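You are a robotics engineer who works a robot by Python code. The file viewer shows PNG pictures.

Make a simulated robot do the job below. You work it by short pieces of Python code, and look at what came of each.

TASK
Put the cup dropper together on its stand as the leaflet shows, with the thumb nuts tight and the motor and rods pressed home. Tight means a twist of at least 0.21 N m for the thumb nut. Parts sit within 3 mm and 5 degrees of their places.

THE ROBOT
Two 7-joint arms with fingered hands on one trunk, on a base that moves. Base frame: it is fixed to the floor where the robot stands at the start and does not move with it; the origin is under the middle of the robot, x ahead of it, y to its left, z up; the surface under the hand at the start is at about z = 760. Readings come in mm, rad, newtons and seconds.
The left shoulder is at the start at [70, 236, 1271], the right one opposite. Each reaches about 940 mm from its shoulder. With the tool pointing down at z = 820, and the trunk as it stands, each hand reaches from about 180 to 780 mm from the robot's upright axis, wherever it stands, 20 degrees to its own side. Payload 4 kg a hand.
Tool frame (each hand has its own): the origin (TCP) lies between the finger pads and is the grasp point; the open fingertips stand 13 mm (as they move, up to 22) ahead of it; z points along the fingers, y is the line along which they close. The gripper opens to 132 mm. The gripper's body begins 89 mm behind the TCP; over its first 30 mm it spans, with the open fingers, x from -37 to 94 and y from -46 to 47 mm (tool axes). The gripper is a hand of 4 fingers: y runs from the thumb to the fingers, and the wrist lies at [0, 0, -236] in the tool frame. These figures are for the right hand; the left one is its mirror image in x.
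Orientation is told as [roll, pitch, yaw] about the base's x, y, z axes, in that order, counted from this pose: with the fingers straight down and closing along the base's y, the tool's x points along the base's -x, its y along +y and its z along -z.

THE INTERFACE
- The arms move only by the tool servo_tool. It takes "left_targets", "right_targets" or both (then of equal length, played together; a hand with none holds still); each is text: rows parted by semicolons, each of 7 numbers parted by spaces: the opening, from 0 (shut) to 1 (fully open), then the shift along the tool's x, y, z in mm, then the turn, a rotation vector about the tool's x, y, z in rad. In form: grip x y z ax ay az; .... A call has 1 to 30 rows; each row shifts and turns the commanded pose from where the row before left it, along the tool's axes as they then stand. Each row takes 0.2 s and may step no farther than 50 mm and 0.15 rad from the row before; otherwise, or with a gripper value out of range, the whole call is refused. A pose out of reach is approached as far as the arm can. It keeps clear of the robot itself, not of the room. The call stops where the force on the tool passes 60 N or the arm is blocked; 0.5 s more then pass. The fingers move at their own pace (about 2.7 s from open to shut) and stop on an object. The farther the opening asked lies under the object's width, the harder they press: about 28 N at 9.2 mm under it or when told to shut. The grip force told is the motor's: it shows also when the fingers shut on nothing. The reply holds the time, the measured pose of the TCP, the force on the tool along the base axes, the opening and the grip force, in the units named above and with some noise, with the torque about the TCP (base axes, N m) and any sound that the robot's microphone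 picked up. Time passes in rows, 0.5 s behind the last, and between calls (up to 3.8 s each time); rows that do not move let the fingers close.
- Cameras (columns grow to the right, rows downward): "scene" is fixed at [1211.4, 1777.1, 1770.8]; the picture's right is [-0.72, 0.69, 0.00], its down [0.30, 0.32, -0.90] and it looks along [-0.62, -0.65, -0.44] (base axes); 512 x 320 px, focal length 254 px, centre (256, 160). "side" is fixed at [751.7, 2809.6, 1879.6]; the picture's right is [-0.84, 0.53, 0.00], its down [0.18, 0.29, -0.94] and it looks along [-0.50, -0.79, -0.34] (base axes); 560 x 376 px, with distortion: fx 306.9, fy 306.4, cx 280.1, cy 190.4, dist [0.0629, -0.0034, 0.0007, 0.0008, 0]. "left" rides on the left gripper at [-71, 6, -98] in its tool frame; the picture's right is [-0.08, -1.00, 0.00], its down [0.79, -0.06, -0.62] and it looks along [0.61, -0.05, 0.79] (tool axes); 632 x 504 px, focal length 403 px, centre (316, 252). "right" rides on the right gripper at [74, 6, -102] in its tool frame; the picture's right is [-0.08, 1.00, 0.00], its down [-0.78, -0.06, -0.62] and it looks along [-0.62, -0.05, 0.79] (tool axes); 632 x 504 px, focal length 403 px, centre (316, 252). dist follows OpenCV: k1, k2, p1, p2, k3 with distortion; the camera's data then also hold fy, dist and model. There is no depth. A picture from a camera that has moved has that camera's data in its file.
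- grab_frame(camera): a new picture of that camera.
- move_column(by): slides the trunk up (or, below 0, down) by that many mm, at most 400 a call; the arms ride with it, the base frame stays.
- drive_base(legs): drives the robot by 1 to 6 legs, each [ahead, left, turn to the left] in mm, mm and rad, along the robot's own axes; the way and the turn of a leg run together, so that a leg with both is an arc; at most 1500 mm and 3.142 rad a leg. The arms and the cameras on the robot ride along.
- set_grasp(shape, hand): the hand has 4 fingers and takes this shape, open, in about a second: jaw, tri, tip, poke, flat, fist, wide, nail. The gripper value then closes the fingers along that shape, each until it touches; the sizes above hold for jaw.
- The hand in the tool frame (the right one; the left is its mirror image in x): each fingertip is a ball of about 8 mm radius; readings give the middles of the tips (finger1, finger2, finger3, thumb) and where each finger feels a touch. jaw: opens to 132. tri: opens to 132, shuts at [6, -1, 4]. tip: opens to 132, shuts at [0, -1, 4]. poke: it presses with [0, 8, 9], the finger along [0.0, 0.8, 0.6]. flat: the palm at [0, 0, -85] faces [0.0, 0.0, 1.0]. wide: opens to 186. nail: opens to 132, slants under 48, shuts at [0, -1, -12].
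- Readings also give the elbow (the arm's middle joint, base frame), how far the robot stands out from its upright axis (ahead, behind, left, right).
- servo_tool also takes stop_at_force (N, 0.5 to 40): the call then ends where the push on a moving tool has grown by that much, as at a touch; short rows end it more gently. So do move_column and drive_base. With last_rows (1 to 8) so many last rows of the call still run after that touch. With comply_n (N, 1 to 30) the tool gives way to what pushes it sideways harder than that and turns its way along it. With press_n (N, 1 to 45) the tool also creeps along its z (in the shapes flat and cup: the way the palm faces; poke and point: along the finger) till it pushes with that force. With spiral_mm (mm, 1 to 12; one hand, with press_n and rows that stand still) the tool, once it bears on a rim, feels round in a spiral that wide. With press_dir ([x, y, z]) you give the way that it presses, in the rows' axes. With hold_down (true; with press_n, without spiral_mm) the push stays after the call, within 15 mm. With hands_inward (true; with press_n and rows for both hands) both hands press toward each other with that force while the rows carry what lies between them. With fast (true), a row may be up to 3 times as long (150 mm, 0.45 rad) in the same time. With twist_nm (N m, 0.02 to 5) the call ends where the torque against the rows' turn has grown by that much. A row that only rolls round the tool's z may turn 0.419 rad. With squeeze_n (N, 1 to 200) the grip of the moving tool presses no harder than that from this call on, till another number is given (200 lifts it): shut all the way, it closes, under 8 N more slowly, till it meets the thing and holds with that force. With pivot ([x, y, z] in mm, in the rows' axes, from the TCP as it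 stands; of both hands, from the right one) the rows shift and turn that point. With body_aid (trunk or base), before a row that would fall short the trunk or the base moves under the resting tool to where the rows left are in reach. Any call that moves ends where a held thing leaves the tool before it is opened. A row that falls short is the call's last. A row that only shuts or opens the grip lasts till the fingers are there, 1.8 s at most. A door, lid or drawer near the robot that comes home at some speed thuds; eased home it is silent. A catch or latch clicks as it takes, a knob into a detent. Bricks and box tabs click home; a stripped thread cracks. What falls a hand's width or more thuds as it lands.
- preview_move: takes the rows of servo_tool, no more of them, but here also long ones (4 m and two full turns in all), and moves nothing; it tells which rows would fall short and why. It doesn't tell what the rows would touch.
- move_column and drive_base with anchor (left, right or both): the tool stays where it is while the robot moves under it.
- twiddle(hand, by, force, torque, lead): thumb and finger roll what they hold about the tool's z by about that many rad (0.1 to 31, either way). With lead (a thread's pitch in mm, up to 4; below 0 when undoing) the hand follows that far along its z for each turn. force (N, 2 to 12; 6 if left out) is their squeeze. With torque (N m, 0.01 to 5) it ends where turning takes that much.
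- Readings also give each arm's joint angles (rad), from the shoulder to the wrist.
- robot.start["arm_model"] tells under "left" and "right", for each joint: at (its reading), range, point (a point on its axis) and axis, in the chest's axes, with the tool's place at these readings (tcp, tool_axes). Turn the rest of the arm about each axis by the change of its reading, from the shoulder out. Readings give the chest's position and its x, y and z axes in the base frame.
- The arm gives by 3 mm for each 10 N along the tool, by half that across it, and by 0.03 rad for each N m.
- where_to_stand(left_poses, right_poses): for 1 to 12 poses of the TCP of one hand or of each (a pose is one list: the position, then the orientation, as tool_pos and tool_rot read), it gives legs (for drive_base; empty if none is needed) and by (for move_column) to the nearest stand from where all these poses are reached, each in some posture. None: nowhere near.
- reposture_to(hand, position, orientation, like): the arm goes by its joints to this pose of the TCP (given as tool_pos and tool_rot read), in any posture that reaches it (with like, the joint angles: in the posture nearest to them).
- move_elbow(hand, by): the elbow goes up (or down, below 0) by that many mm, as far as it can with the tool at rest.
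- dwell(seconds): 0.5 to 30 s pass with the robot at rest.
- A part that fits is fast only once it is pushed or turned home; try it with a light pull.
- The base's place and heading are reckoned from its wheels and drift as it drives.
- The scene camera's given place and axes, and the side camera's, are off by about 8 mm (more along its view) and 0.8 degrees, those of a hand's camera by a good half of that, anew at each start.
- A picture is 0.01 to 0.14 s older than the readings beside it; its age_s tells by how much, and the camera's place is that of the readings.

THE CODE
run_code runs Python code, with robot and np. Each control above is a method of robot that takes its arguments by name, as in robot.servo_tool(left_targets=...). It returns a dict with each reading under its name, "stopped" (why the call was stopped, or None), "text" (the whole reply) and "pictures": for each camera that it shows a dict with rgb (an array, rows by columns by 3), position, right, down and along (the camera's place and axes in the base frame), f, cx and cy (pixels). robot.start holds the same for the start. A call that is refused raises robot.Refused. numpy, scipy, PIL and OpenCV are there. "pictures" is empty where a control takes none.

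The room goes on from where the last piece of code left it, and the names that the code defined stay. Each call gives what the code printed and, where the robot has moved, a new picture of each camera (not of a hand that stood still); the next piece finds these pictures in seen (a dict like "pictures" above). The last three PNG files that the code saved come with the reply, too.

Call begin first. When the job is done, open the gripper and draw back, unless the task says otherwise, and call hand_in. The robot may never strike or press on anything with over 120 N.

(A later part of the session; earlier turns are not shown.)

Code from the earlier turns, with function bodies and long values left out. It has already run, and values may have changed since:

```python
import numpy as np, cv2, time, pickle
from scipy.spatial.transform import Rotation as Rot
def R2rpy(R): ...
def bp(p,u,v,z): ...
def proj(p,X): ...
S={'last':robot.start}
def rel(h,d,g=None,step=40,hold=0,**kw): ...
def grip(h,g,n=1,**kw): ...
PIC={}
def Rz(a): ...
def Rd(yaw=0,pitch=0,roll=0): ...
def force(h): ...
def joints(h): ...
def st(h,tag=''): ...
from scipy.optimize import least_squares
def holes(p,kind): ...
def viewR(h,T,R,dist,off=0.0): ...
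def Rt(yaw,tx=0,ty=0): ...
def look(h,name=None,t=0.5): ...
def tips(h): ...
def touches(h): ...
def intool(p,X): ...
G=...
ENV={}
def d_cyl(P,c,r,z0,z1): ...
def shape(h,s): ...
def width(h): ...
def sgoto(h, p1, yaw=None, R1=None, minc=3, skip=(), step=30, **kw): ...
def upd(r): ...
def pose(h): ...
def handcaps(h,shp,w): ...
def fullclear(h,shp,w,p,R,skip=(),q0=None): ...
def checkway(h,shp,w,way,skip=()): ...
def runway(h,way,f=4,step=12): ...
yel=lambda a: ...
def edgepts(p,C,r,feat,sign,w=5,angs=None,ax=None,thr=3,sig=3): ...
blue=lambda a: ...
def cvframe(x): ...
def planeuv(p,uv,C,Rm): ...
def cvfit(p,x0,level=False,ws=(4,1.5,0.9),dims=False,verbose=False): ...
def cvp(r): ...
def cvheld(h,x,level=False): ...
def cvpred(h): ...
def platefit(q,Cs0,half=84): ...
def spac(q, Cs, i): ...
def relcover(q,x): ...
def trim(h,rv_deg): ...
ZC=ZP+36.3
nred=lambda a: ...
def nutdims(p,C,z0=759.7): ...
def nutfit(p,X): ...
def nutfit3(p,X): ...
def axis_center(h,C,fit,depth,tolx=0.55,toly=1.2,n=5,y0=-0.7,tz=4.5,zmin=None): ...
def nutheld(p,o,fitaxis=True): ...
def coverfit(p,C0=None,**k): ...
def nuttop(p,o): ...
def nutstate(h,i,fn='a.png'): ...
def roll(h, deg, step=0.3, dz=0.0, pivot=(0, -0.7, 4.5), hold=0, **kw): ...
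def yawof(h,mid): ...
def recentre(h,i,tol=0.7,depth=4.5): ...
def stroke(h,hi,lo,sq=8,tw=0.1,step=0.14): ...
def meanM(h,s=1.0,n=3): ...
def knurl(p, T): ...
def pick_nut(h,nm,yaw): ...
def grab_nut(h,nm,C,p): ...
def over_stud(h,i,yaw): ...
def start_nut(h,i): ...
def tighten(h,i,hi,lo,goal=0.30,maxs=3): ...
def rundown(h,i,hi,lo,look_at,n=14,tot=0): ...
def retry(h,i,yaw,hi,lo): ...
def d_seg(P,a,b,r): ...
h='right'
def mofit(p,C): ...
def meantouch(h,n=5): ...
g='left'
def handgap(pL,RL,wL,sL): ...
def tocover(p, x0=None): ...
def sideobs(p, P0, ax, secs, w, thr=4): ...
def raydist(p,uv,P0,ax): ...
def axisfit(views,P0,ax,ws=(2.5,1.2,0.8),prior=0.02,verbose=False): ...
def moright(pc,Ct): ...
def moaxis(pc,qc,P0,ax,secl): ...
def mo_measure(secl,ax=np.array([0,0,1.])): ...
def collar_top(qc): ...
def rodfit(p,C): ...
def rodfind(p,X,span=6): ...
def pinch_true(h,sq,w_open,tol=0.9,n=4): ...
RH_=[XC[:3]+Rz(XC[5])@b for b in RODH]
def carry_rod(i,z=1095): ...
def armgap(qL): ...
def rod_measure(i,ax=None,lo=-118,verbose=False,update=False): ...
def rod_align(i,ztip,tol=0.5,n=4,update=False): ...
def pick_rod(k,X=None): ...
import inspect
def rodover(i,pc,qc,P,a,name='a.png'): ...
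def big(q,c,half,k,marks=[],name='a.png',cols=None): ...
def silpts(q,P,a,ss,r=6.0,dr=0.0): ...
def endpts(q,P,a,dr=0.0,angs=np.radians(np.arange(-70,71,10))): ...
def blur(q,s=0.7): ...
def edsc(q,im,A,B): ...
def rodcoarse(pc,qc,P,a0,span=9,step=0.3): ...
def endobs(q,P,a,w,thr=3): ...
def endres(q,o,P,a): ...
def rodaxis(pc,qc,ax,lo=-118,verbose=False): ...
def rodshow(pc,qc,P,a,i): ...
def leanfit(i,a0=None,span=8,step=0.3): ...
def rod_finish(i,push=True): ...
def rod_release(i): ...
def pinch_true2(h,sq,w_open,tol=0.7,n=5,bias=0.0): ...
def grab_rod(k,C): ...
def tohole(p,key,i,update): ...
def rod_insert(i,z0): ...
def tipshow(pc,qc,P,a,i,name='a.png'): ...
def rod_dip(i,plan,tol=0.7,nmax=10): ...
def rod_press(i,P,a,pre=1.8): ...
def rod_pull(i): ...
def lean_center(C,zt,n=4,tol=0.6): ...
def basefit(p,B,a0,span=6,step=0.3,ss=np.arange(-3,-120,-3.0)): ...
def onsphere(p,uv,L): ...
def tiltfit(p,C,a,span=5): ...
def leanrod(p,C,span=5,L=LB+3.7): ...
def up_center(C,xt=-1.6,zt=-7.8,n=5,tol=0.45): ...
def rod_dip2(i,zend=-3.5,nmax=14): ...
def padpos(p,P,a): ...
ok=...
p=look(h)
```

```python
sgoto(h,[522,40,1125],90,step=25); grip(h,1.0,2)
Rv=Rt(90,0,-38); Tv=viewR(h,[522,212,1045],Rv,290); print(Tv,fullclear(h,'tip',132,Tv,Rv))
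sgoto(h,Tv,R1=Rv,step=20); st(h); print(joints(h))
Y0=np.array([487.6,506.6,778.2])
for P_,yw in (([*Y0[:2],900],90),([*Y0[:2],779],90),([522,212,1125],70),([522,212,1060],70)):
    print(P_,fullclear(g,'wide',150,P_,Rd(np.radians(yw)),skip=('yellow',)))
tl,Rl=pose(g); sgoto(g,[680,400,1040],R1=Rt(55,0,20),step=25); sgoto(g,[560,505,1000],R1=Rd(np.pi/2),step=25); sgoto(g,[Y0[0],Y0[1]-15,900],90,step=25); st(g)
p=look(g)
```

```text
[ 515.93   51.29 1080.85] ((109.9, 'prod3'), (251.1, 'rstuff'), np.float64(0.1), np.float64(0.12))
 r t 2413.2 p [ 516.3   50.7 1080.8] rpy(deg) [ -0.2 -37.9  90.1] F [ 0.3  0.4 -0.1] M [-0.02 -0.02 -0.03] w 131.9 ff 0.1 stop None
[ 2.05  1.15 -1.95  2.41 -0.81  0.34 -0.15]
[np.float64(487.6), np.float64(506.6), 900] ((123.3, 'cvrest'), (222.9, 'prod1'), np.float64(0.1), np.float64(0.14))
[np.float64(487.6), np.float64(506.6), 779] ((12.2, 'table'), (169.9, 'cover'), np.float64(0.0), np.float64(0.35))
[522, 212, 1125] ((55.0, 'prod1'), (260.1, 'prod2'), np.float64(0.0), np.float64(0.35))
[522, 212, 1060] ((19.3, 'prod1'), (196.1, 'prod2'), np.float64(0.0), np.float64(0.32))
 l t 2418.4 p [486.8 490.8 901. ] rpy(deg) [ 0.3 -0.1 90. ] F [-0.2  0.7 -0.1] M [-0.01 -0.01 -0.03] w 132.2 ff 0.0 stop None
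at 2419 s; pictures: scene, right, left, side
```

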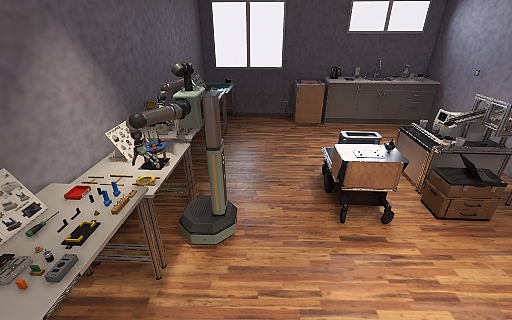

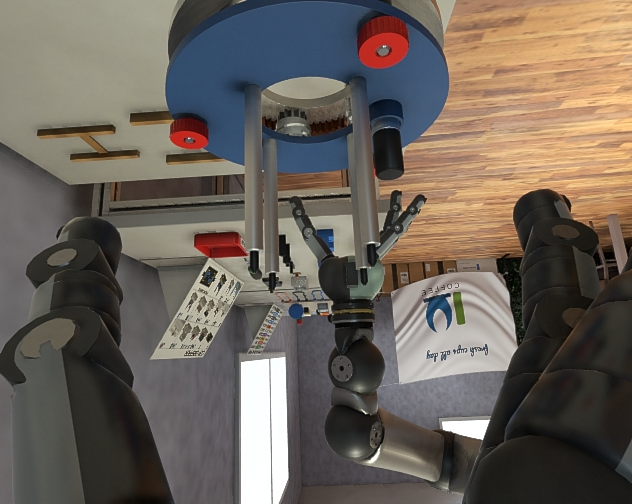

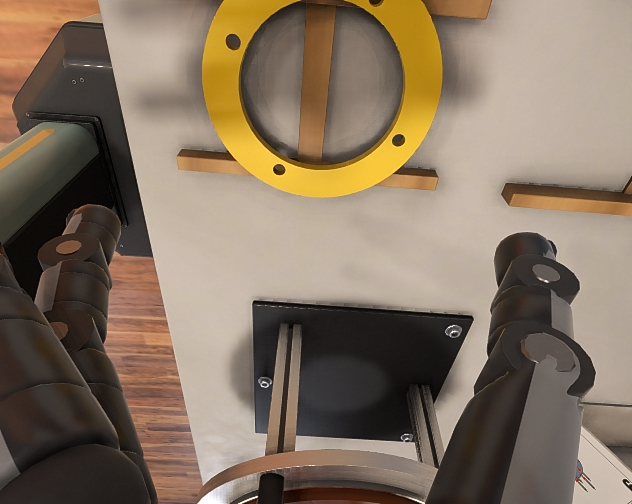

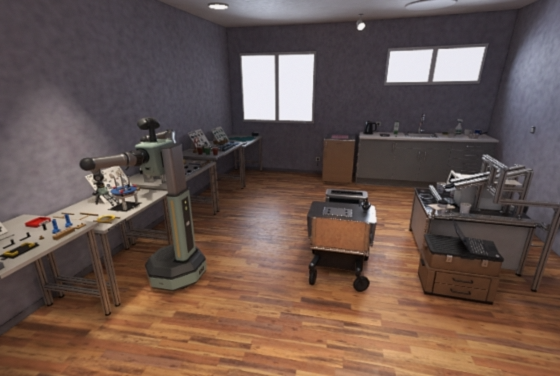

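```python
YR=dict(RO=66.0,RI=45.0,T=6.0,RH=53.0,rh=3.4)
YH=[YR['RH']*np.array([np.cos(a),np.sin(a),0]) for a in np.radians([45,135,225,315])]
def ryfit(p,x0,level=False,ws=(4,1.5,0.9),verbose=False,hw=2):
    x=np.array(x0,float); im=p['rgb'].astype(float); isy=(yel(im)>70)&(im[...,1]>0.68*im[...,0])
    for w in ws:
        C,Rm=cvframe(x); cam=Rm.T@(p['position']-C); ax=(Rm[:,0],Rm[:,1]); obs=[]
        a=np.arange(0,360,2.); nr=np.c_[np.cos(np.radians(a)),np.sin(np.radians(a))]
        def iny(c,r,aa):
            uv=proj(p,c+r*(np.cos(np.radians(aa))[:,None]*ax[0]+np.sin(np.radians(aa))[:,None]*ax[1])).astype(int)
            ok=(uv[:,0]>=0)&(uv[:,0]<632)&(uv[:,1]>=0)&(uv[:,1]<504)
            return isy[uv[:,1].clip(0,503),uv[:,0].clip(0,631)]&ok
        facing=nr@cam[:2]
        for r,sg,dz,m in ((YR['RO'],-1,0,facing<YR['RO']-3),(YR['RO'],-1,-YR['T'],facing>YR['RO']+15),(YR['RI'],1,0,facing>YR['RI']+3),(YR['RI'],1,-YR['T'],facing<YR['RI']-15)):
            if m.sum()<3: continue
            c=C+Rm[:,2]*dz; aa=a[m]; aa=aa[iny(c,r+sg*(w+1.0),aa)&~iny(c,r-sg*(w+1.0),aa)]
            if len(aa)<3: continue
            uv,_=edgepts(p,c,r,yel,sg,w=w,angs=aa,ax=ax,thr=6)
            if len(uv): obs.append((uv,np.array([0,0,dz]),r,1.0,'O' if sg<0 else 'I'))
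        for Hh in YH:
            c=C+Rm@Hh; aa=np.arange(0,360,12.)
            if w>hw or iny(c,YR['rh']+2.5,aa).mean()<0.85: continue
            uv,_=edgepts(p,c,YR['rh'],lambda a:a[...,0]+a[...,1]-a[...,2],1,w=w,angs=aa,ax=ax,thr=5)
            if len(uv)>12: obs.append((uv,Hh,YR['rh'],1.0,'h'))
        def f(x):
            C,Rm=cvframe(x)
            return np.concatenate([(np.linalg.norm(planeuv(p,uv,C+Rm@c,Rm)[:,:2],axis=1)-r)*wt for uv,c,r,wt,k in obs]+[np.array([x[3],x[4]])*(3000 if level else 1),[(x[5]-x0[5])*1.0]])
        s=least_squares(lambda x:np.r_[np.arcsinh(f(x)[:-3]/0.2)*0.2,f(x)[-3:]],x,x_scale=[1,1,1,.01,.01,.01]); x=s.x
    if verbose:
        C,Rm=cvframe(x)
        for uv,c,r,wt,k in obs: print('   ',k,c.round(1),len(uv),np.median(np.linalg.norm(planeuv(p,uv,C+Rm@c,Rm)[:,:2],axis=1)).round(2))
    return x,round(float(np.median(np.abs(s.fun))),2),''.join(o[4] for o in obs),sum(len(o[0]) for o in obs)
def ringpts(x):
    C,Rm=cvframe(x); an=np.radians(np.arange(0,360,10)); u=np.c_[np.cos(an),np.sin(an),0*an]
    return np.vstack([C+(u*YR['RO'])@Rm.T,C+(u*YR['RI'])@Rm.T]),np.vstack([C+(Hh+u[::4]*YR['rh'])@Rm.T for Hh in YH])
def ringshow(p,x,name='a.png',extra=[],k=2):
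    A,B=ringpts(x); return big(p,(316,252),(316,252),k,[proj(p,A),proj(p,B)]+[proj(p,e) for e in extra],name)
shape(g,'wide'); print(tips(g),width(g))
sgoto(g,[Y0[0],Y0[1],835],90,step=15); p=look(g)
hs=[bp(p,u[0],u[1],778.2) for u in holes(p,'yellow')]; print(hs)
rr=ryfit(p,[*Y0,0,0,np.radians(19.6)],level=True,ws=(5,3,1.8,1.2,0.9),hw=3,verbose=True); print(cvp(rr))
rr2=ryfit(p,rr[0],level=False,ws=(1.2,0.9)); print(cvp(rr2)); ringshow(p,rr[0])
```

```text
[[ -22.4  102.8  -12.3]
 [   0.3  100.6  -11.7]
 [  22.9  103.3  -12.3]
 [  -0.5 -100.9  -14.2]] 183.8
[array([510.28, 553.35, 778.2 ]), array([439.2 , 528.07, 778.2 ]), array([535.5 , 482.33, 778.2 ]), array([464.51, 457.01, 778.2 ])]
    O [0 0 0] 133 65.99
    O [ 0.  0. -6.] 20 65.75
    I [ 0.  0. -6.] 27 45.76
    h [37.5 37.5  0. ] 26 3.79
    h [-37.5  37.5   0. ] 30 3.87
    h [-37.5 -37.5   0. ] 29 3.88
    h [ 37.5 -37.5   0. ] 28 3.77
C [487.38 505.33 778.64] tilt [ 0. -0.] ang 19.99  (0.13, 'OOIhhhh', 293)
C [487.34 505.23 778.8 ] tilt [ 0.3  -0.08] ang 19.97  (0.14, 'OOIhhhh', 296)
at 2422 s; pictures: scene, left, side, a.png
```

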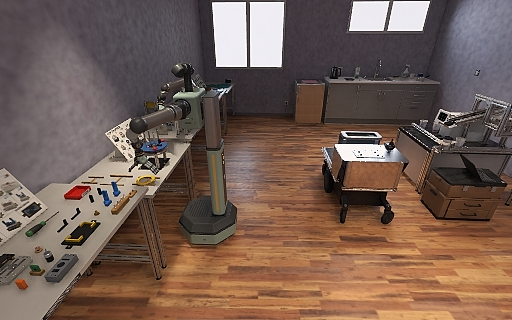

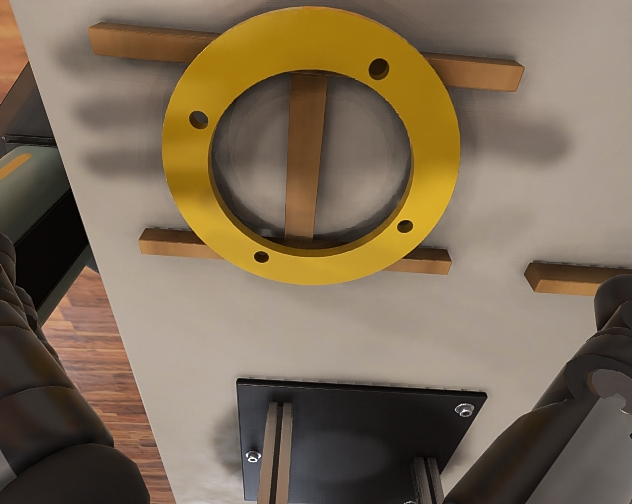

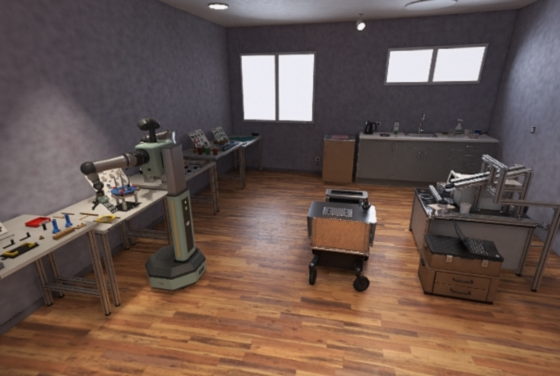

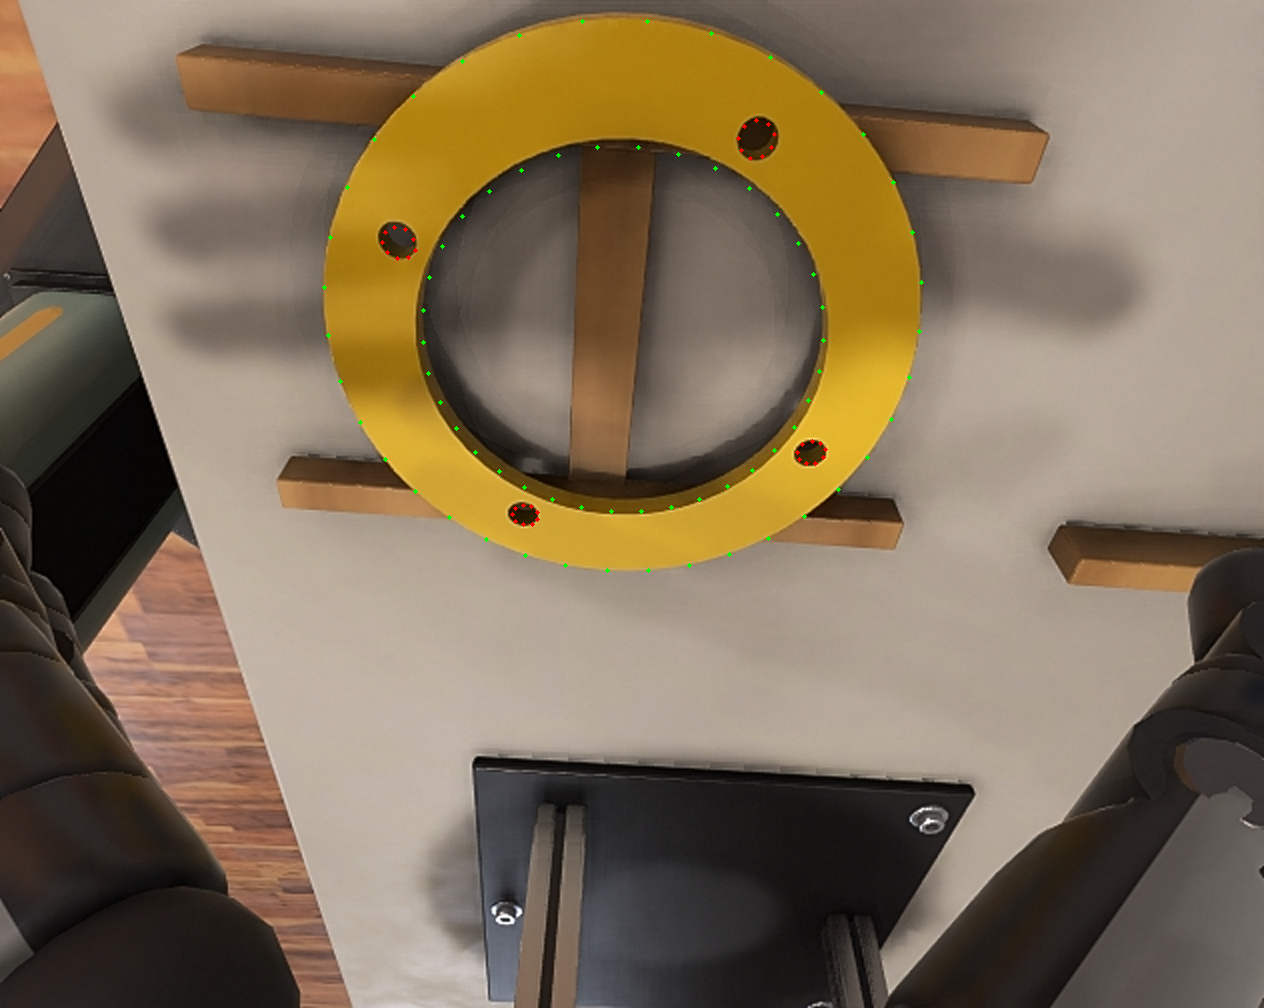

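```python
YR.update(RI=47.0,rh=3.8)
rr=ryfit(p,rr[0],level=True,ws=(2,1.2,0.9),verbose=True); print(cvp(rr)); XY0=rr[0].copy()
for w in (160,146,134,128):
    grip(g,w/186,3); print(w,width(g),tips(g).tolist())
grip(g,152/186,3); print(width(g),tips(g).tolist())
```

```text
O [0 0 0] 133 65.99
    O [ 0.  0. -6.] 21 65.93
    I [0 0 0] 52 46.25
    I [ 0.  0. -6.] 22 47.16
    h [37.5 37.5  0. ] 30 3.89
    h [-37.5  37.5   0. ] 30 3.89
    h [-37.5 -37.5   0. ] 30 3.86
    h [ 37.5 -37.5   0. ] 30 3.86
C [487.37 505.28 778.62] tilt [0. 0.] ang 19.59  (0.12, 'OOIIhhhh', 348)
160 160.8 [[-22.6, 89.0, -4.0], [-0.6, 87.4, -3.8], [22.9, 87.6, -3.2], [-0.1, -90.1, -5.4]]
146 147.2 [[-22.8, 81.8, 1.2], [0.1, 82.3, 1.1], [22.9, 79.7, 1.4], [-0.1, -81.9, -0.5]]
134 133.3 [[-23.4, 75.4, 5.1], [0.6, 74.7, 5.2], [23.1, 74.3, 4.6], [-0.6, -75.8, 2.8]]
128 128.4 [[-23.1, 71.6, 5.0], [-0.2, 72.2, 5.2], [22.4, 72.6, 6.5], [0.5, -73.7, 3.4]]
147.9 [[-23.1, 83.6, 0.2], [-0.2, 85.0, -1.1], [23.2, 83.6, -0.2], [-0.5, -85.7, -2.5]]
at 2434 s; pictures: scene, left, side
```

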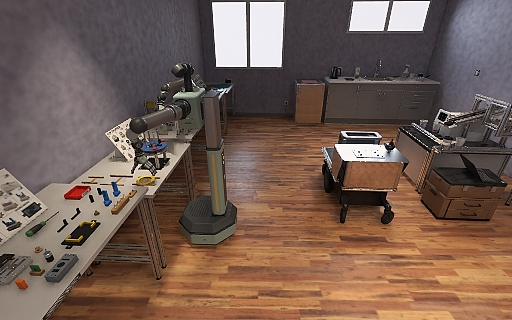

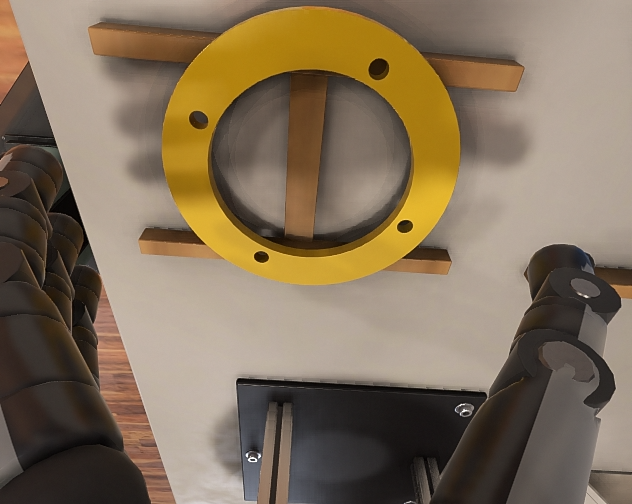

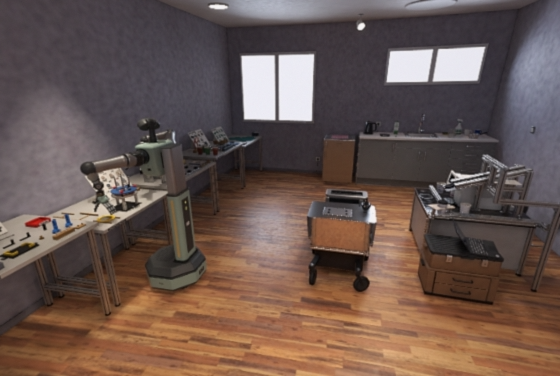

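```python
YR.update(RI=46.3,rh=3.85)
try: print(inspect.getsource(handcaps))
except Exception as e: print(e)
a=handcaps('left','wide',132); print(a[(a[:,2]>-60)&(np.abs(a[:,0])<2)].round(0).tolist())
im=big(seen['right'] if False else look(h),(345,230),(100,70),5,[],'a.png')
```

```text
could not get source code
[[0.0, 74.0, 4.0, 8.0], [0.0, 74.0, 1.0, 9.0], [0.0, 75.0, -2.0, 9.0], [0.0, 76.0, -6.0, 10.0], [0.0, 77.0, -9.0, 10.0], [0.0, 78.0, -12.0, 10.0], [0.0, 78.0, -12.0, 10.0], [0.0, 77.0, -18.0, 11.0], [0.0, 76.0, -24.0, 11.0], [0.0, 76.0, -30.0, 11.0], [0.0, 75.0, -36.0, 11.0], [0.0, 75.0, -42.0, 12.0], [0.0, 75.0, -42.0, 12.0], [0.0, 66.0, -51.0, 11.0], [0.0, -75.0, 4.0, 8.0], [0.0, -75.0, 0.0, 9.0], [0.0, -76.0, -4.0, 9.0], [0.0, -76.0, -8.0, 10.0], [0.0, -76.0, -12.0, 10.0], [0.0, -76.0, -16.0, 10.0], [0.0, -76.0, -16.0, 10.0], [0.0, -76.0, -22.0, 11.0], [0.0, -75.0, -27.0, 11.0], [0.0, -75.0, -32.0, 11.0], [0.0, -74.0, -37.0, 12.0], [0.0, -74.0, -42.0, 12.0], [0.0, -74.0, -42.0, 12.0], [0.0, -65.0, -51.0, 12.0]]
at 2434 s; pictures: scene, side, a.png
```

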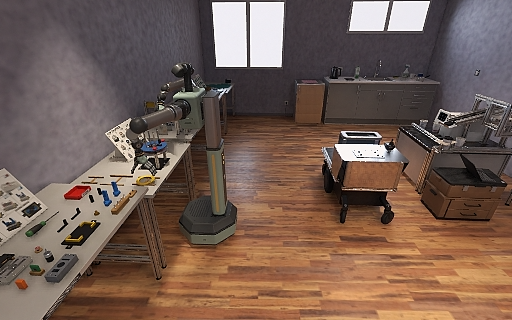

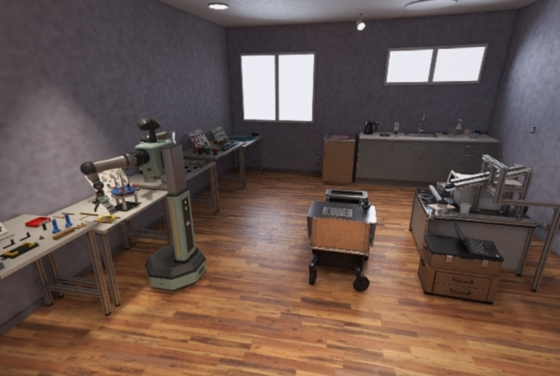

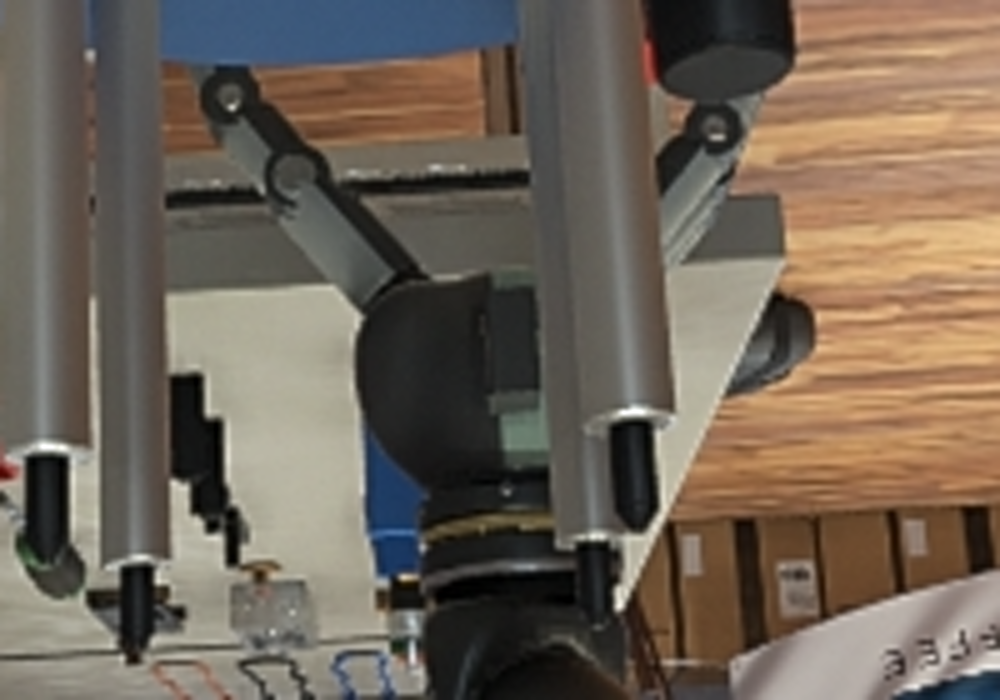

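```python
shape(g,'jaw'); grip(g,42/132,6); print(width(g),tips(g).tolist())
Rg=Rd(np.radians(95)); cin=np.array([0,-56.8,0.3])
ENV['rail0']=(ENV['rack'][0],(408,446,760),(570,457,772.5)); ENV['rail1']=(ENV['rack'][0],(408,546,760),(570,557,772.5)); ENV['xbar']=(ENV['rack'][0],(482,451,760),(495,551,772.5))
T0=XY0[:3]-Rg@cin; print(T0,fullclear(g,'jaw',42,T0,Rg,skip=('yellow',)))
sgoto(g,T0+[0,0,40],R1=Rg,step=12,skip=('yellow',))
def ring_center(x,dz,n=3,tol=0.8):
    for it in range(n+1):
        p=look(g); rr=ryfit(p,x,level=True,ws=(3.5,1.8,1.0),hw=2); x=rr[0]; t,R=p['tool']; o=R.T@(x[:3]-t); d=o-cin-[0,0,dz]; print('  ',cvp(rr),'in tool',o)
        if np.abs(d).max()<tol or it==n: break
        r=rel(g,R@(d*[0.9,0.9,1]),step=3,stop_at_force=3,hold=1)
        if r['stopped']: break
    return p,x
p,x=ring_center(XY0,20,n=2,tol=1.2); ringshow(p,x); st(g)
```

```text
41.9 [[-23.5, 28.7, 4.4], [0.2, 28.4, 5.1], [22.9, 29.8, 4.9], [0.6, -29.4, 3.5]]
[430.78 500.33 778.92] ((6.9, 'table'), (168.9, 'nut1'), np.float64(0.0), np.float64(0.33))
   C [487.7  506.52 778.57] tilt [0. 0.] ang 19.55  (0.11, 'OOIIhhhh', 383) in tool [ -1.01 -55.7   40.01]
   C [487.38 506.35 778.02] tilt [0. 0.] ang 19.54  (0.13, 'OOIIhhhh', 336) in tool [ -0.79 -55.77  21.25]
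 l t 2442.5 p [431.8 500.5 799.1] rpy(deg) [-0.2  0.  95.2] F [-0.1  0.3  0.5] M [-0.01  0.01  0.01] w 41.9 ff 0.1 stop None
at 2443 s; pictures: scene, left, side, a.png
```

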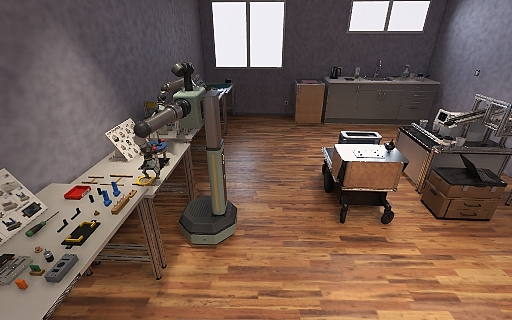

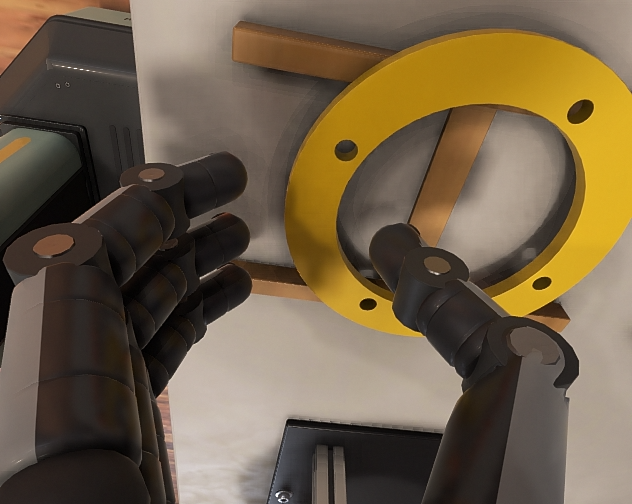

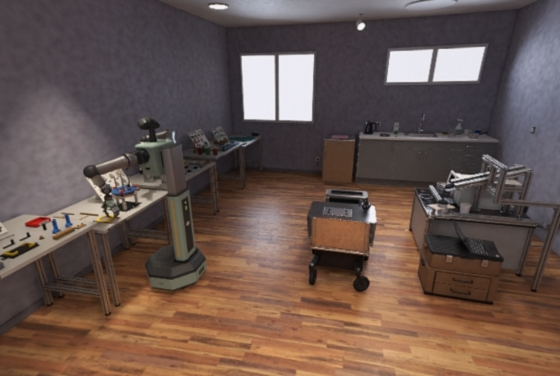

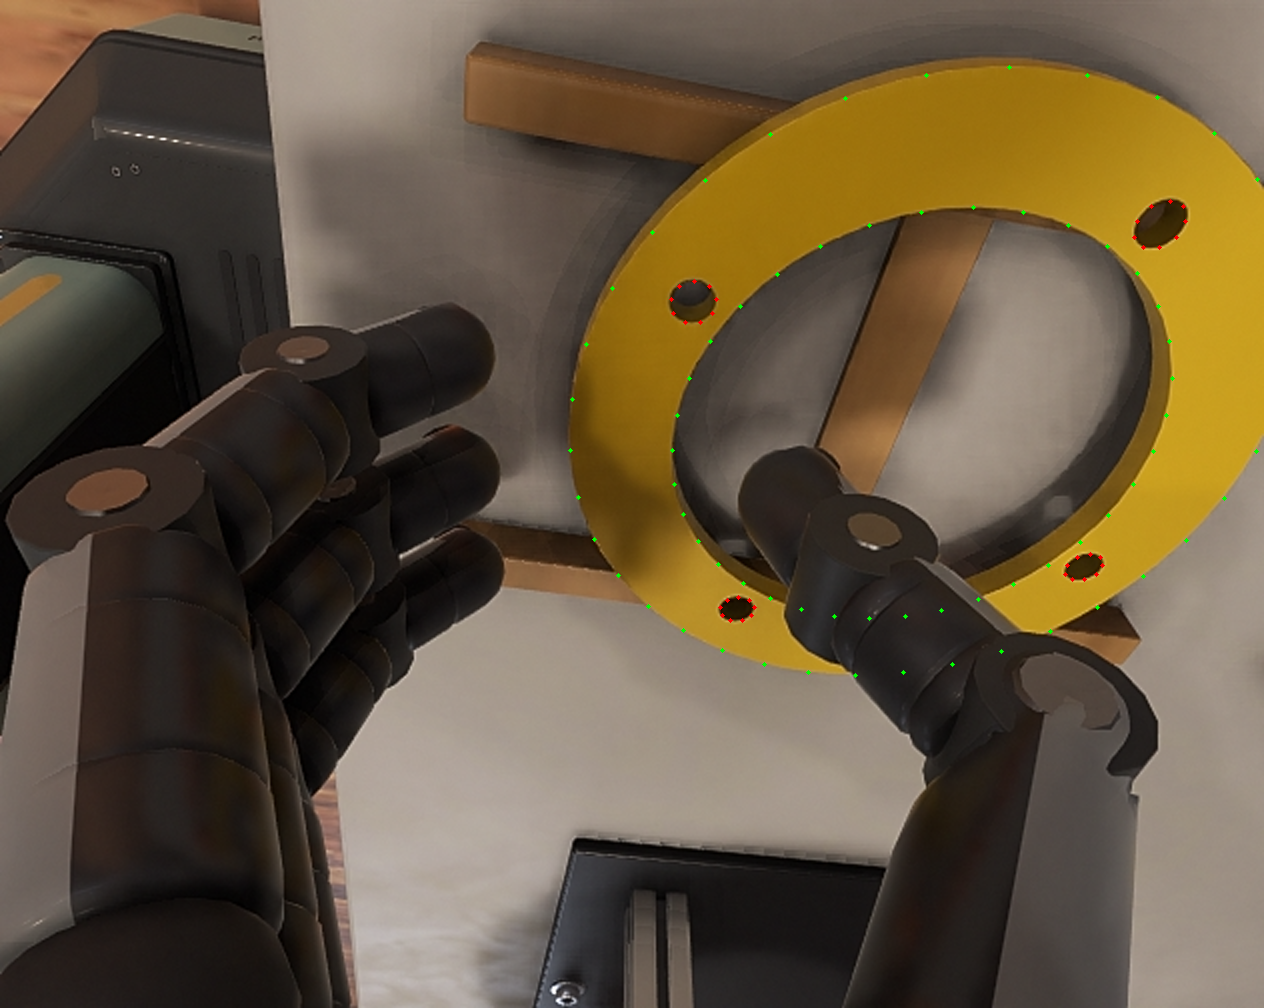

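```python
p,x=ring_center(x,0,n=3,tol=0.7); st(g)
grip(g,0.0,5,squeeze_n=18); print(touches(g),tips(g).tolist(),width(g)); st(g)
p=look(g); rr=ryfit(p,x,ws=(3.5,1.8,1.0)); print(cvp(rr),intool(p,rr[0][:3])); x=rr[0]; ringshow(p,x)
```

```text
C [487.76 505.99 778.76] tilt [0. 0.] ang 19.54  (0.13, 'OOIIhhhh', 351) in tool [ -0.58 -55.97  20.75]
   C [488.04 505.43 779.36] tilt [-0.  0.] ang 19.57  (0.15, 'OOIIhh', 252) in tool [  0.36 -57.02  -0.51]
   C [488.4  505.92 778.78] tilt [-0.  0.] ang 19.56  (0.12, 'OOIIhhh', 259) in tool [ -0.48 -57.15   0.69]
 l t 2446.5 p [431.5 500.3 779.3] rpy(deg) [-0.2  0.  95.2] F [-0.1 -0.4 -0.7] M [-0.01  0.03 -0.01] w 41.9 ff 0.1 stop None
[[-22.1, 5.5, 4.8], [0.7, 6.8, 4.1], [21.0, 2.8, 5.3], [0.2, -12.7, 3.3]] [[-22.9, 10.2, 4.5], [0.3, 12.4, 3.5], [23.7, 9.2, 5.4], [0.4, -18.3, 2.5]] 13.6
 l t 2449.0 p [431.5 500.3 779.3] rpy(deg) [-0.1  0.  95.2] F [0.4 0.7 0.6] M [0.01 0.04 0.02] w 13.6 ff 13.0 stop None
C [489.39 507.84 778.53] tilt [-0.18 -0.02] ang 21.73  (0.16, 'OOIIhhh', 266) [ -2.3  -58.31   0.83]
at 2449 s; pictures: scene, left, side, a.png
```

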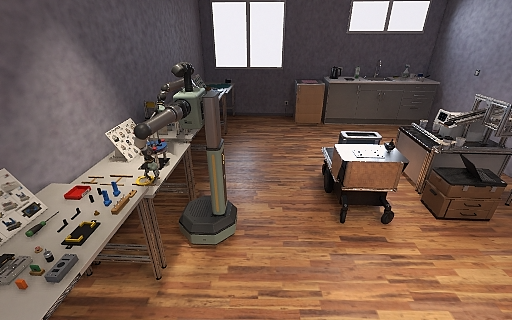

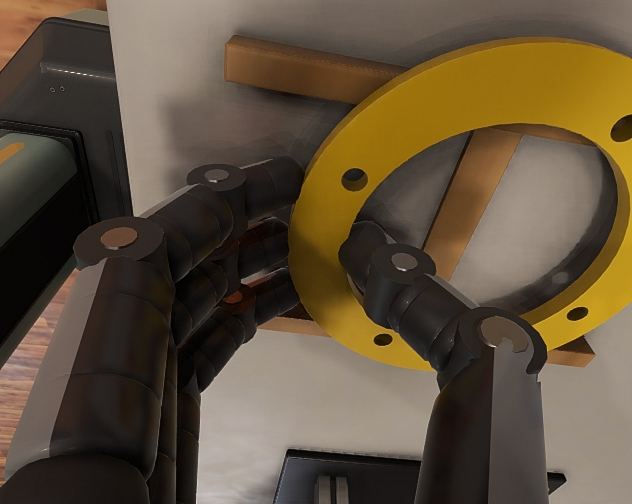

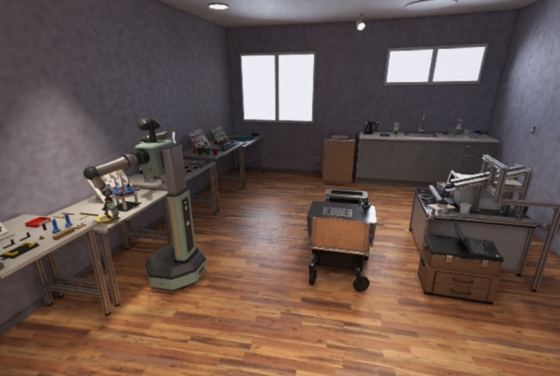

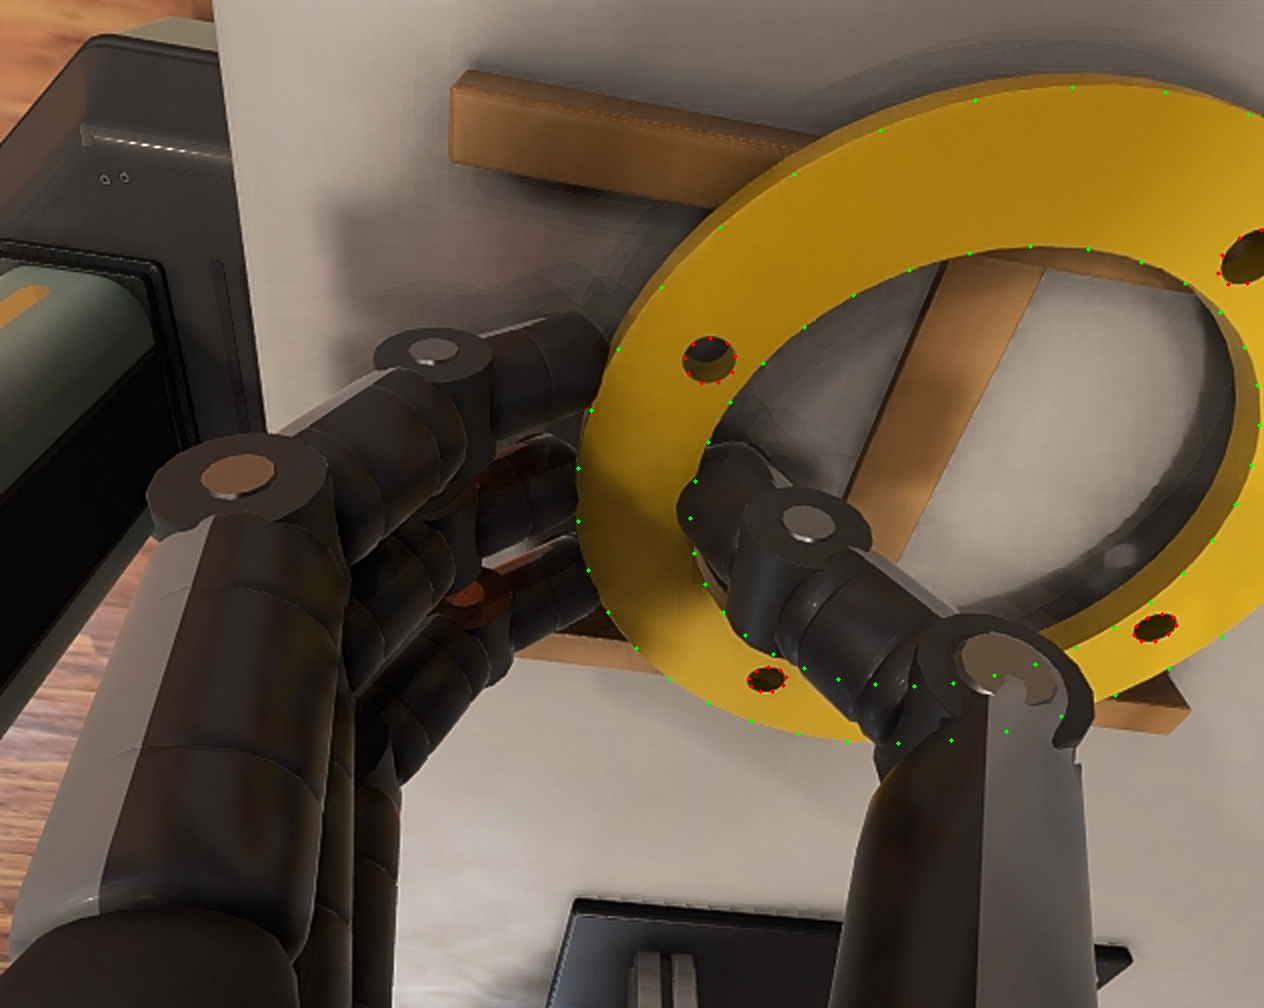

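```python
def ringheld(p,x):
    t,R=p['tool']; C,Rm=cvframe(x); S['rg']=(R.T@(C-t),R.T@Rm)
def ringpred(p):
    t,R=p['tool']; C=t+R@S['rg'][0]; Rm=R@S['rg'][1]; n=Rm[:,2]; rv=np.cross([0,0,1.],n); Q=Rot.from_rotvec(rv).as_matrix().T@Rm
    return np.r_[C,rv[:2],np.arctan2(Q[1,0],Q[0,0])]
def ringlook(p=None,quiet=False,ws=(4,2,1.2,0.9)):
    p=look(g) if p is None else p; rr=ryfit(p,ringpred(p),ws=ws,hw=2)
    if rr[1]<0.25 and rr[3]>150: ringheld(p,rr[0])
    if not quiet: print('  ',cvp(rr),'in tool',intool(p,rr[0][:3]),'w',width(g))
    return p,rr[0]
ringheld(p,x)
r=rel(g,[0,0,8],step=1.5,hold=2); st(g); p,x=ringlook(); print(touches(g))
for k in range(3):
    upd(robot.dwell(seconds=3)); rel(g,[0,0,2*(-1)**k],step=1,hold=1); p,x=ringlook(); print(touches(g))
st(g); ringshow(p,x)
```

```text
l t 2451.2 p [431.6 500.3 787.3] rpy(deg) [-0.1  0.  95.2] F [-1.4  0.9 -1.9] M [-0.01  0.03 -0.04] w 13.5 ff 13.0 stop None
   C [489.56 507.73 785.88] tilt [0.28 0.67] ang 21.70  (0.16, 'OOIIhh', 244) in tool [ -2.19 -58.41   1.52] w 13.5
[[-22.1, 4.3, 5.2], [-0.5, 6.5, 4.3], [21.4, 3.2, 5.5], [-0.1, -12.5, 3.4]]
   C [489.52 508.26 787.76] tilt [-0.93  0.87] ang 22.39  (0.16, 'OOIIhh', 241) in tool [ -2.96 -58.42   1.8 ] w 14.0
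[[-22.0, 4.3, 5.2], [0.1, 6.9, 5.0], [20.7, 1.7, 4.8], [-0.3, -12.4, 2.1]]
   C [489.45 508.23 786.02] tilt [-0.88  0.83] ang 22.32  (0.15, 'OOIIhh', 243) in tool [ -2.87 -58.41   1.79] w 14.0
[[-21.8, 4.4, 4.6], [0.4, 7.1, 5.3], [21.4, 3.0, 4.5], [0.1, -11.5, 3.2]]
   C [489.7  507.48 787.26] tilt [0.05 1.75] ang 21.44  (0.16, 'OOIIhh', 249) in tool [ -1.95 -58.57   2.68] w 13.7
[[-22.2, 4.0, 5.1], [0.5, 6.9, 5.1], [20.6, 2.6, 5.2], [0.5, -12.0, 3.2]]
 l t 2464.3 p [431.5 500.3 789.9] rpy(deg) [-0.1  0.  95.2] F [ 0.2 -0.3 -0.4] M [-0.03  0.01  0.  ] w 13.7 ff 12.7 stop None
at 2464 s; pictures: scene, left, side, a.png
```

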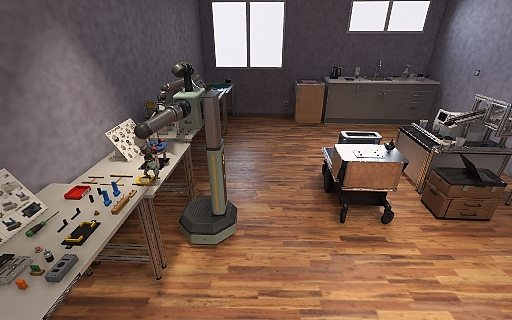

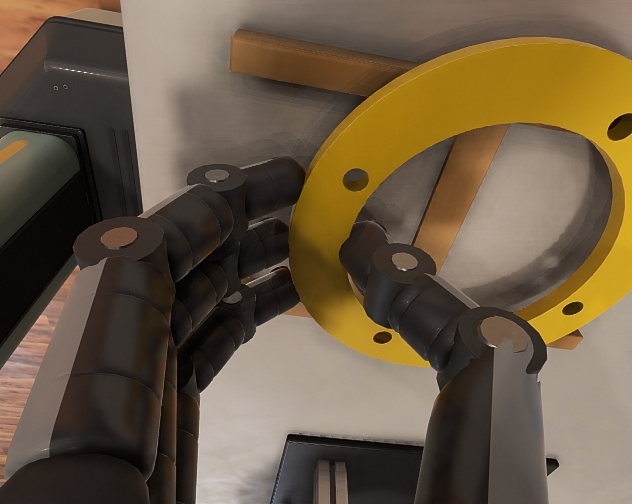

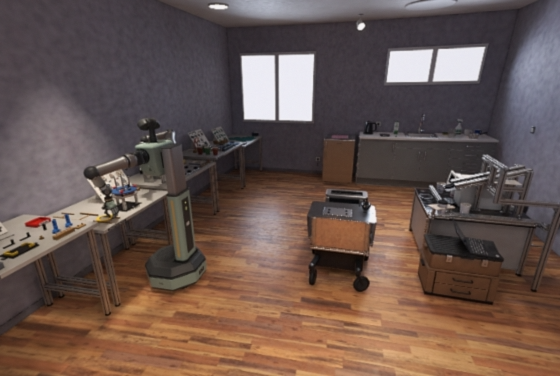

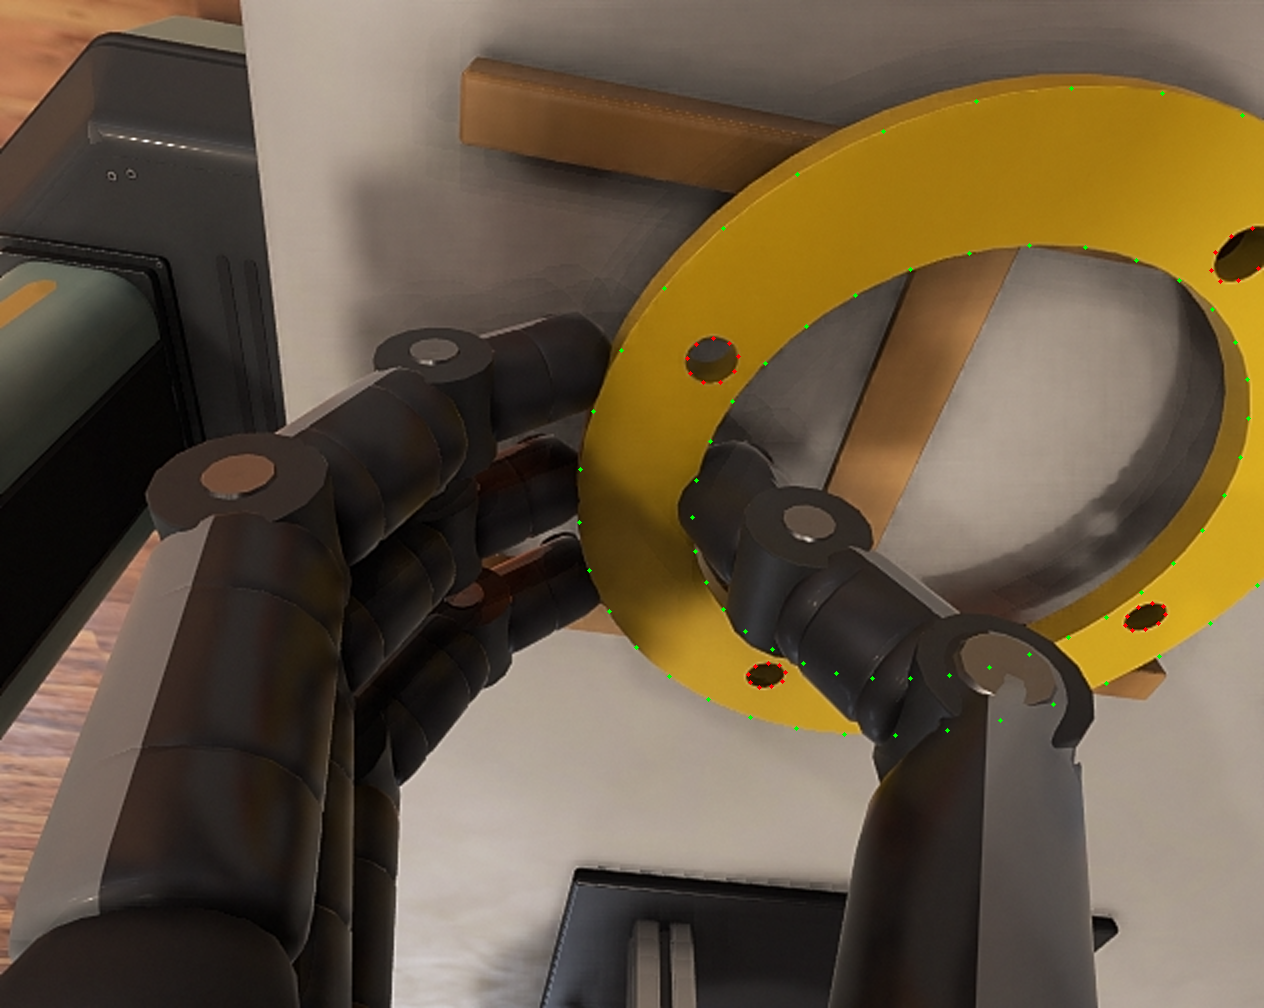

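```python
grip(g,0.0,3,squeeze_n=25); st(g); p,x=ringlook(); print(touches(g))
for k in range(4):
    upd(robot.dwell(seconds=2.5)); rel(g,[0,0,2*(-1)**k],step=1,hold=1); p,x=ringlook(); print(touches(g))
st(g)
```

```text
l t 2465.0 p [431.5 500.3 789.9] rpy(deg) [-0.1  0.  95.2] F [ 0.9  0.4 -0.1] M [-0.02  0.02  0.01] w 12.9 ff 17.5 stop None
   C [489.65 508.08 788.12] tilt [-0.16  0.91] ang 22.00  (0.16, 'OOIIhh', 242) in tool [ -2.55 -58.57   1.82] w 12.9
[[-21.5, 4.4, 4.7], [0.5, 7.2, 4.8], [20.8, 1.9, 4.9], [-0.2, -12.0, 3.4]]
   C [489.81 508.04 789.87] tilt [-0.11  0.74] ang 22.02  (0.16, 'OOIIhh', 240) in tool [ -2.55 -58.64   1.72] w 12.8
[[-21.6, 3.7, 5.9], [0.3, 7.4, 4.9], [20.9, 2.2, 4.9], [0.5, -11.8, 2.9]]
   C [489.99 507.72 787.69] tilt [-0.12  0.73] ang 22.03  (0.16, 'OOIIhh', 242) in tool [ -2.55 -58.64   1.72] w 12.8
[[-21.7, 3.8, 4.9], [0.3, 7.5, 5.0], [22.0, 1.6, 4.4], [-0.2, -11.4, 2.4]]
   C [489.96 507.89 789.47] tilt [-0.11  0.75] ang 22.02  (0.16, 'OOIIhh', 240) in tool [ -2.56 -58.64   1.71] w 12.8
[[-22.2, 4.2, 5.3], [-0.1, 6.7, 5.1], [20.7, 2.1, 5.0], [-0.7, -11.9, 2.7]]
   C [489.85 508.47 787.07] tilt [-0.99  0.86] ang 22.72  (0.15, 'OOIIhh', 242) in tool [ -3.33 -58.69   1.87] w 12.8
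[[-21.9, 4.0, 4.3], [0.5, 7.0, 5.6], [21.0, 1.6, 5.5], [0.4, -12.2, 2.8]]
 l t 2480.4 p [431.7 499.9 788.9] rpy(deg) [-0.1  0.  95.2] F [ 0.7  0.  -1. ] M [0.01 0.02 0.  ] w 12.8 ff 17.5 stop None
at 2480 s; pictures: scene, side
```

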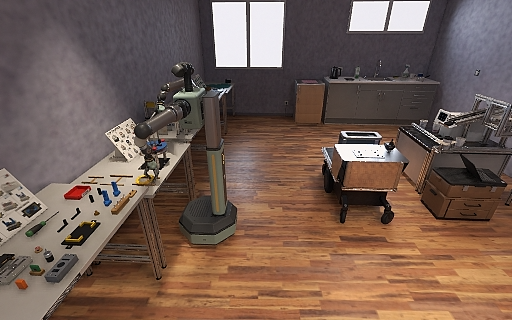

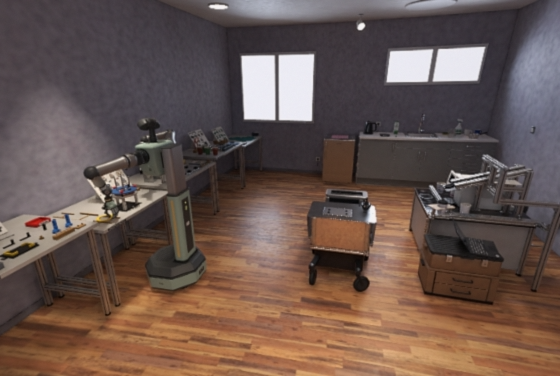

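```python
ENV.pop('yellow')
Rv=Rt(90,0,-22); Tv=viewR(h,[522,212,1050],Rv,300); print(Tv,fullclear(h,'tip',132,Tv,Rv))
ZS=ZC+121.0; YC=np.r_[np.mean(RH_,0)[:2],ZS+6]; YA=np.mean([np.arctan2(*(RH_[i]-YC)[[1,0]])%(2*np.pi)-np.radians(45+90*i) for i in range(4)]); print(YC,np.degrees(YA))
def ringgoal(dz):
    c,Rr=S['rg']; R=Rz(YA)@Rr.T; return YC+[0,0,dz]-R@c,R
Tg,Rgg=ringgoal(55); print(Tg,np.degrees(R2rpy(Rgg)))
t,R=pose(g)
checkway(g,'jaw',14,[(t,R),(t+[0,0,40],R),(np.array([520,500,930.]),R),(np.array([520,470,1115.]),Rd(np.radians(85))),(Tg,Rgg)])
sgoto(h,Tv,R1=Rv,step=20); PIC['rodsR']=look(h)
r=runway(g,[(t+[0,0,40],R),(np.array([520,500,930.]),R)],f=None,step=10); p,x=ringlook()
r=runway(g,[(np.array([520,470,1115.]),Rd(np.radians(85)))],f=None,step=12); p,x=ringlook()
Tg,Rgg=ringgoal(55); r=runway(g,[(Tg,Rgg)],f=None,step=12); p,x=ringlook(); print(handgap(*pose(g),14,'jaw'))
```

```text
[ 515.45   58.75 1133.75] ((118.7, 'prod3'), (311.9, 'prod2'), np.float64(0.0), np.float64(0.17))
[ 522.4  212.4 1058.9] -0.4500000000000054
[ 465.52  227.37 1114.68] [-1.   -0.91 72.  ]
[431.69 499.87 828.88] (13.6, 'rail0') arm (189.6, 'nut1') 0.1 [ 1.18  1.37 -1.71  2.3  -1.22 -0.4  -0.62] 0.21
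[520. 500. 930.] (46.6, 'rail0') arm (228.3, 'prod1') 0.0 [ 1.91  1.22 -2.1   2.21 -1.33 -0.04 -0.53] 0.14
[ 520.  470. 1115.] (144.7, 'cover') arm (319.6, 'prod1') 0.1 [ 2.61  1.03 -2.3   2.28 -1.43  0.49 -0.57] 0.04
[ 465.52  227.37 1114.68] (33.1, 'prod1') arm (247.6, 'prod1') 0.0 [ 2.38  0.42 -1.84  2.37 -1.1   0.55  0.09] 0.14
 l t 2486.8 p [520.7 499.9 930.4] rpy(deg) [-0.1  0.  95.2] F [-0.5 -0.8 -0.7] M [-0.01  0.06  0.02] w 13.0 ff 25.0 stop None
   C [578.57 508.17 929.94] tilt [-0.4   0.21] ang 22.22  (0.13, 'OOIIhh', 244) in tool [ -3.07 -58.4    0.55] w 13.0
 l t 2491.1 p [ 518.2  469.7 1114.5] rpy(deg) [-0.3  0.2 85. ] F [ 0.7 -0.8 -0.6] M [-0.01  0.01  0.  ] w 13.0 ff 25.1 stop None
   C [ 576.72  467.68 1114.37] tilt [-0.55 -0.16] ang 12.21  (0.11, 'OOIIhhh', 249) in tool [ -3.02 -58.46   0.48] w 13.0
 l t 2496.9 p [ 464.9  226.9 1114.4] rpy(deg) [ 0.  -0.4 72. ] F [-0.3 -0.4 -0.6] M [-0.    0.01 -0.01] w 12.9 ff 25.2 stop None
   C [ 521.6   211.56 1113.32] tilt [0.35 0.48] ang -0.63  (0.16, 'OOIIh', 174) in tool [ -2.95 -58.61   1.06] w 12.9
102.24046719073911
at 2497 s; pictures: scene, right, left, side
```

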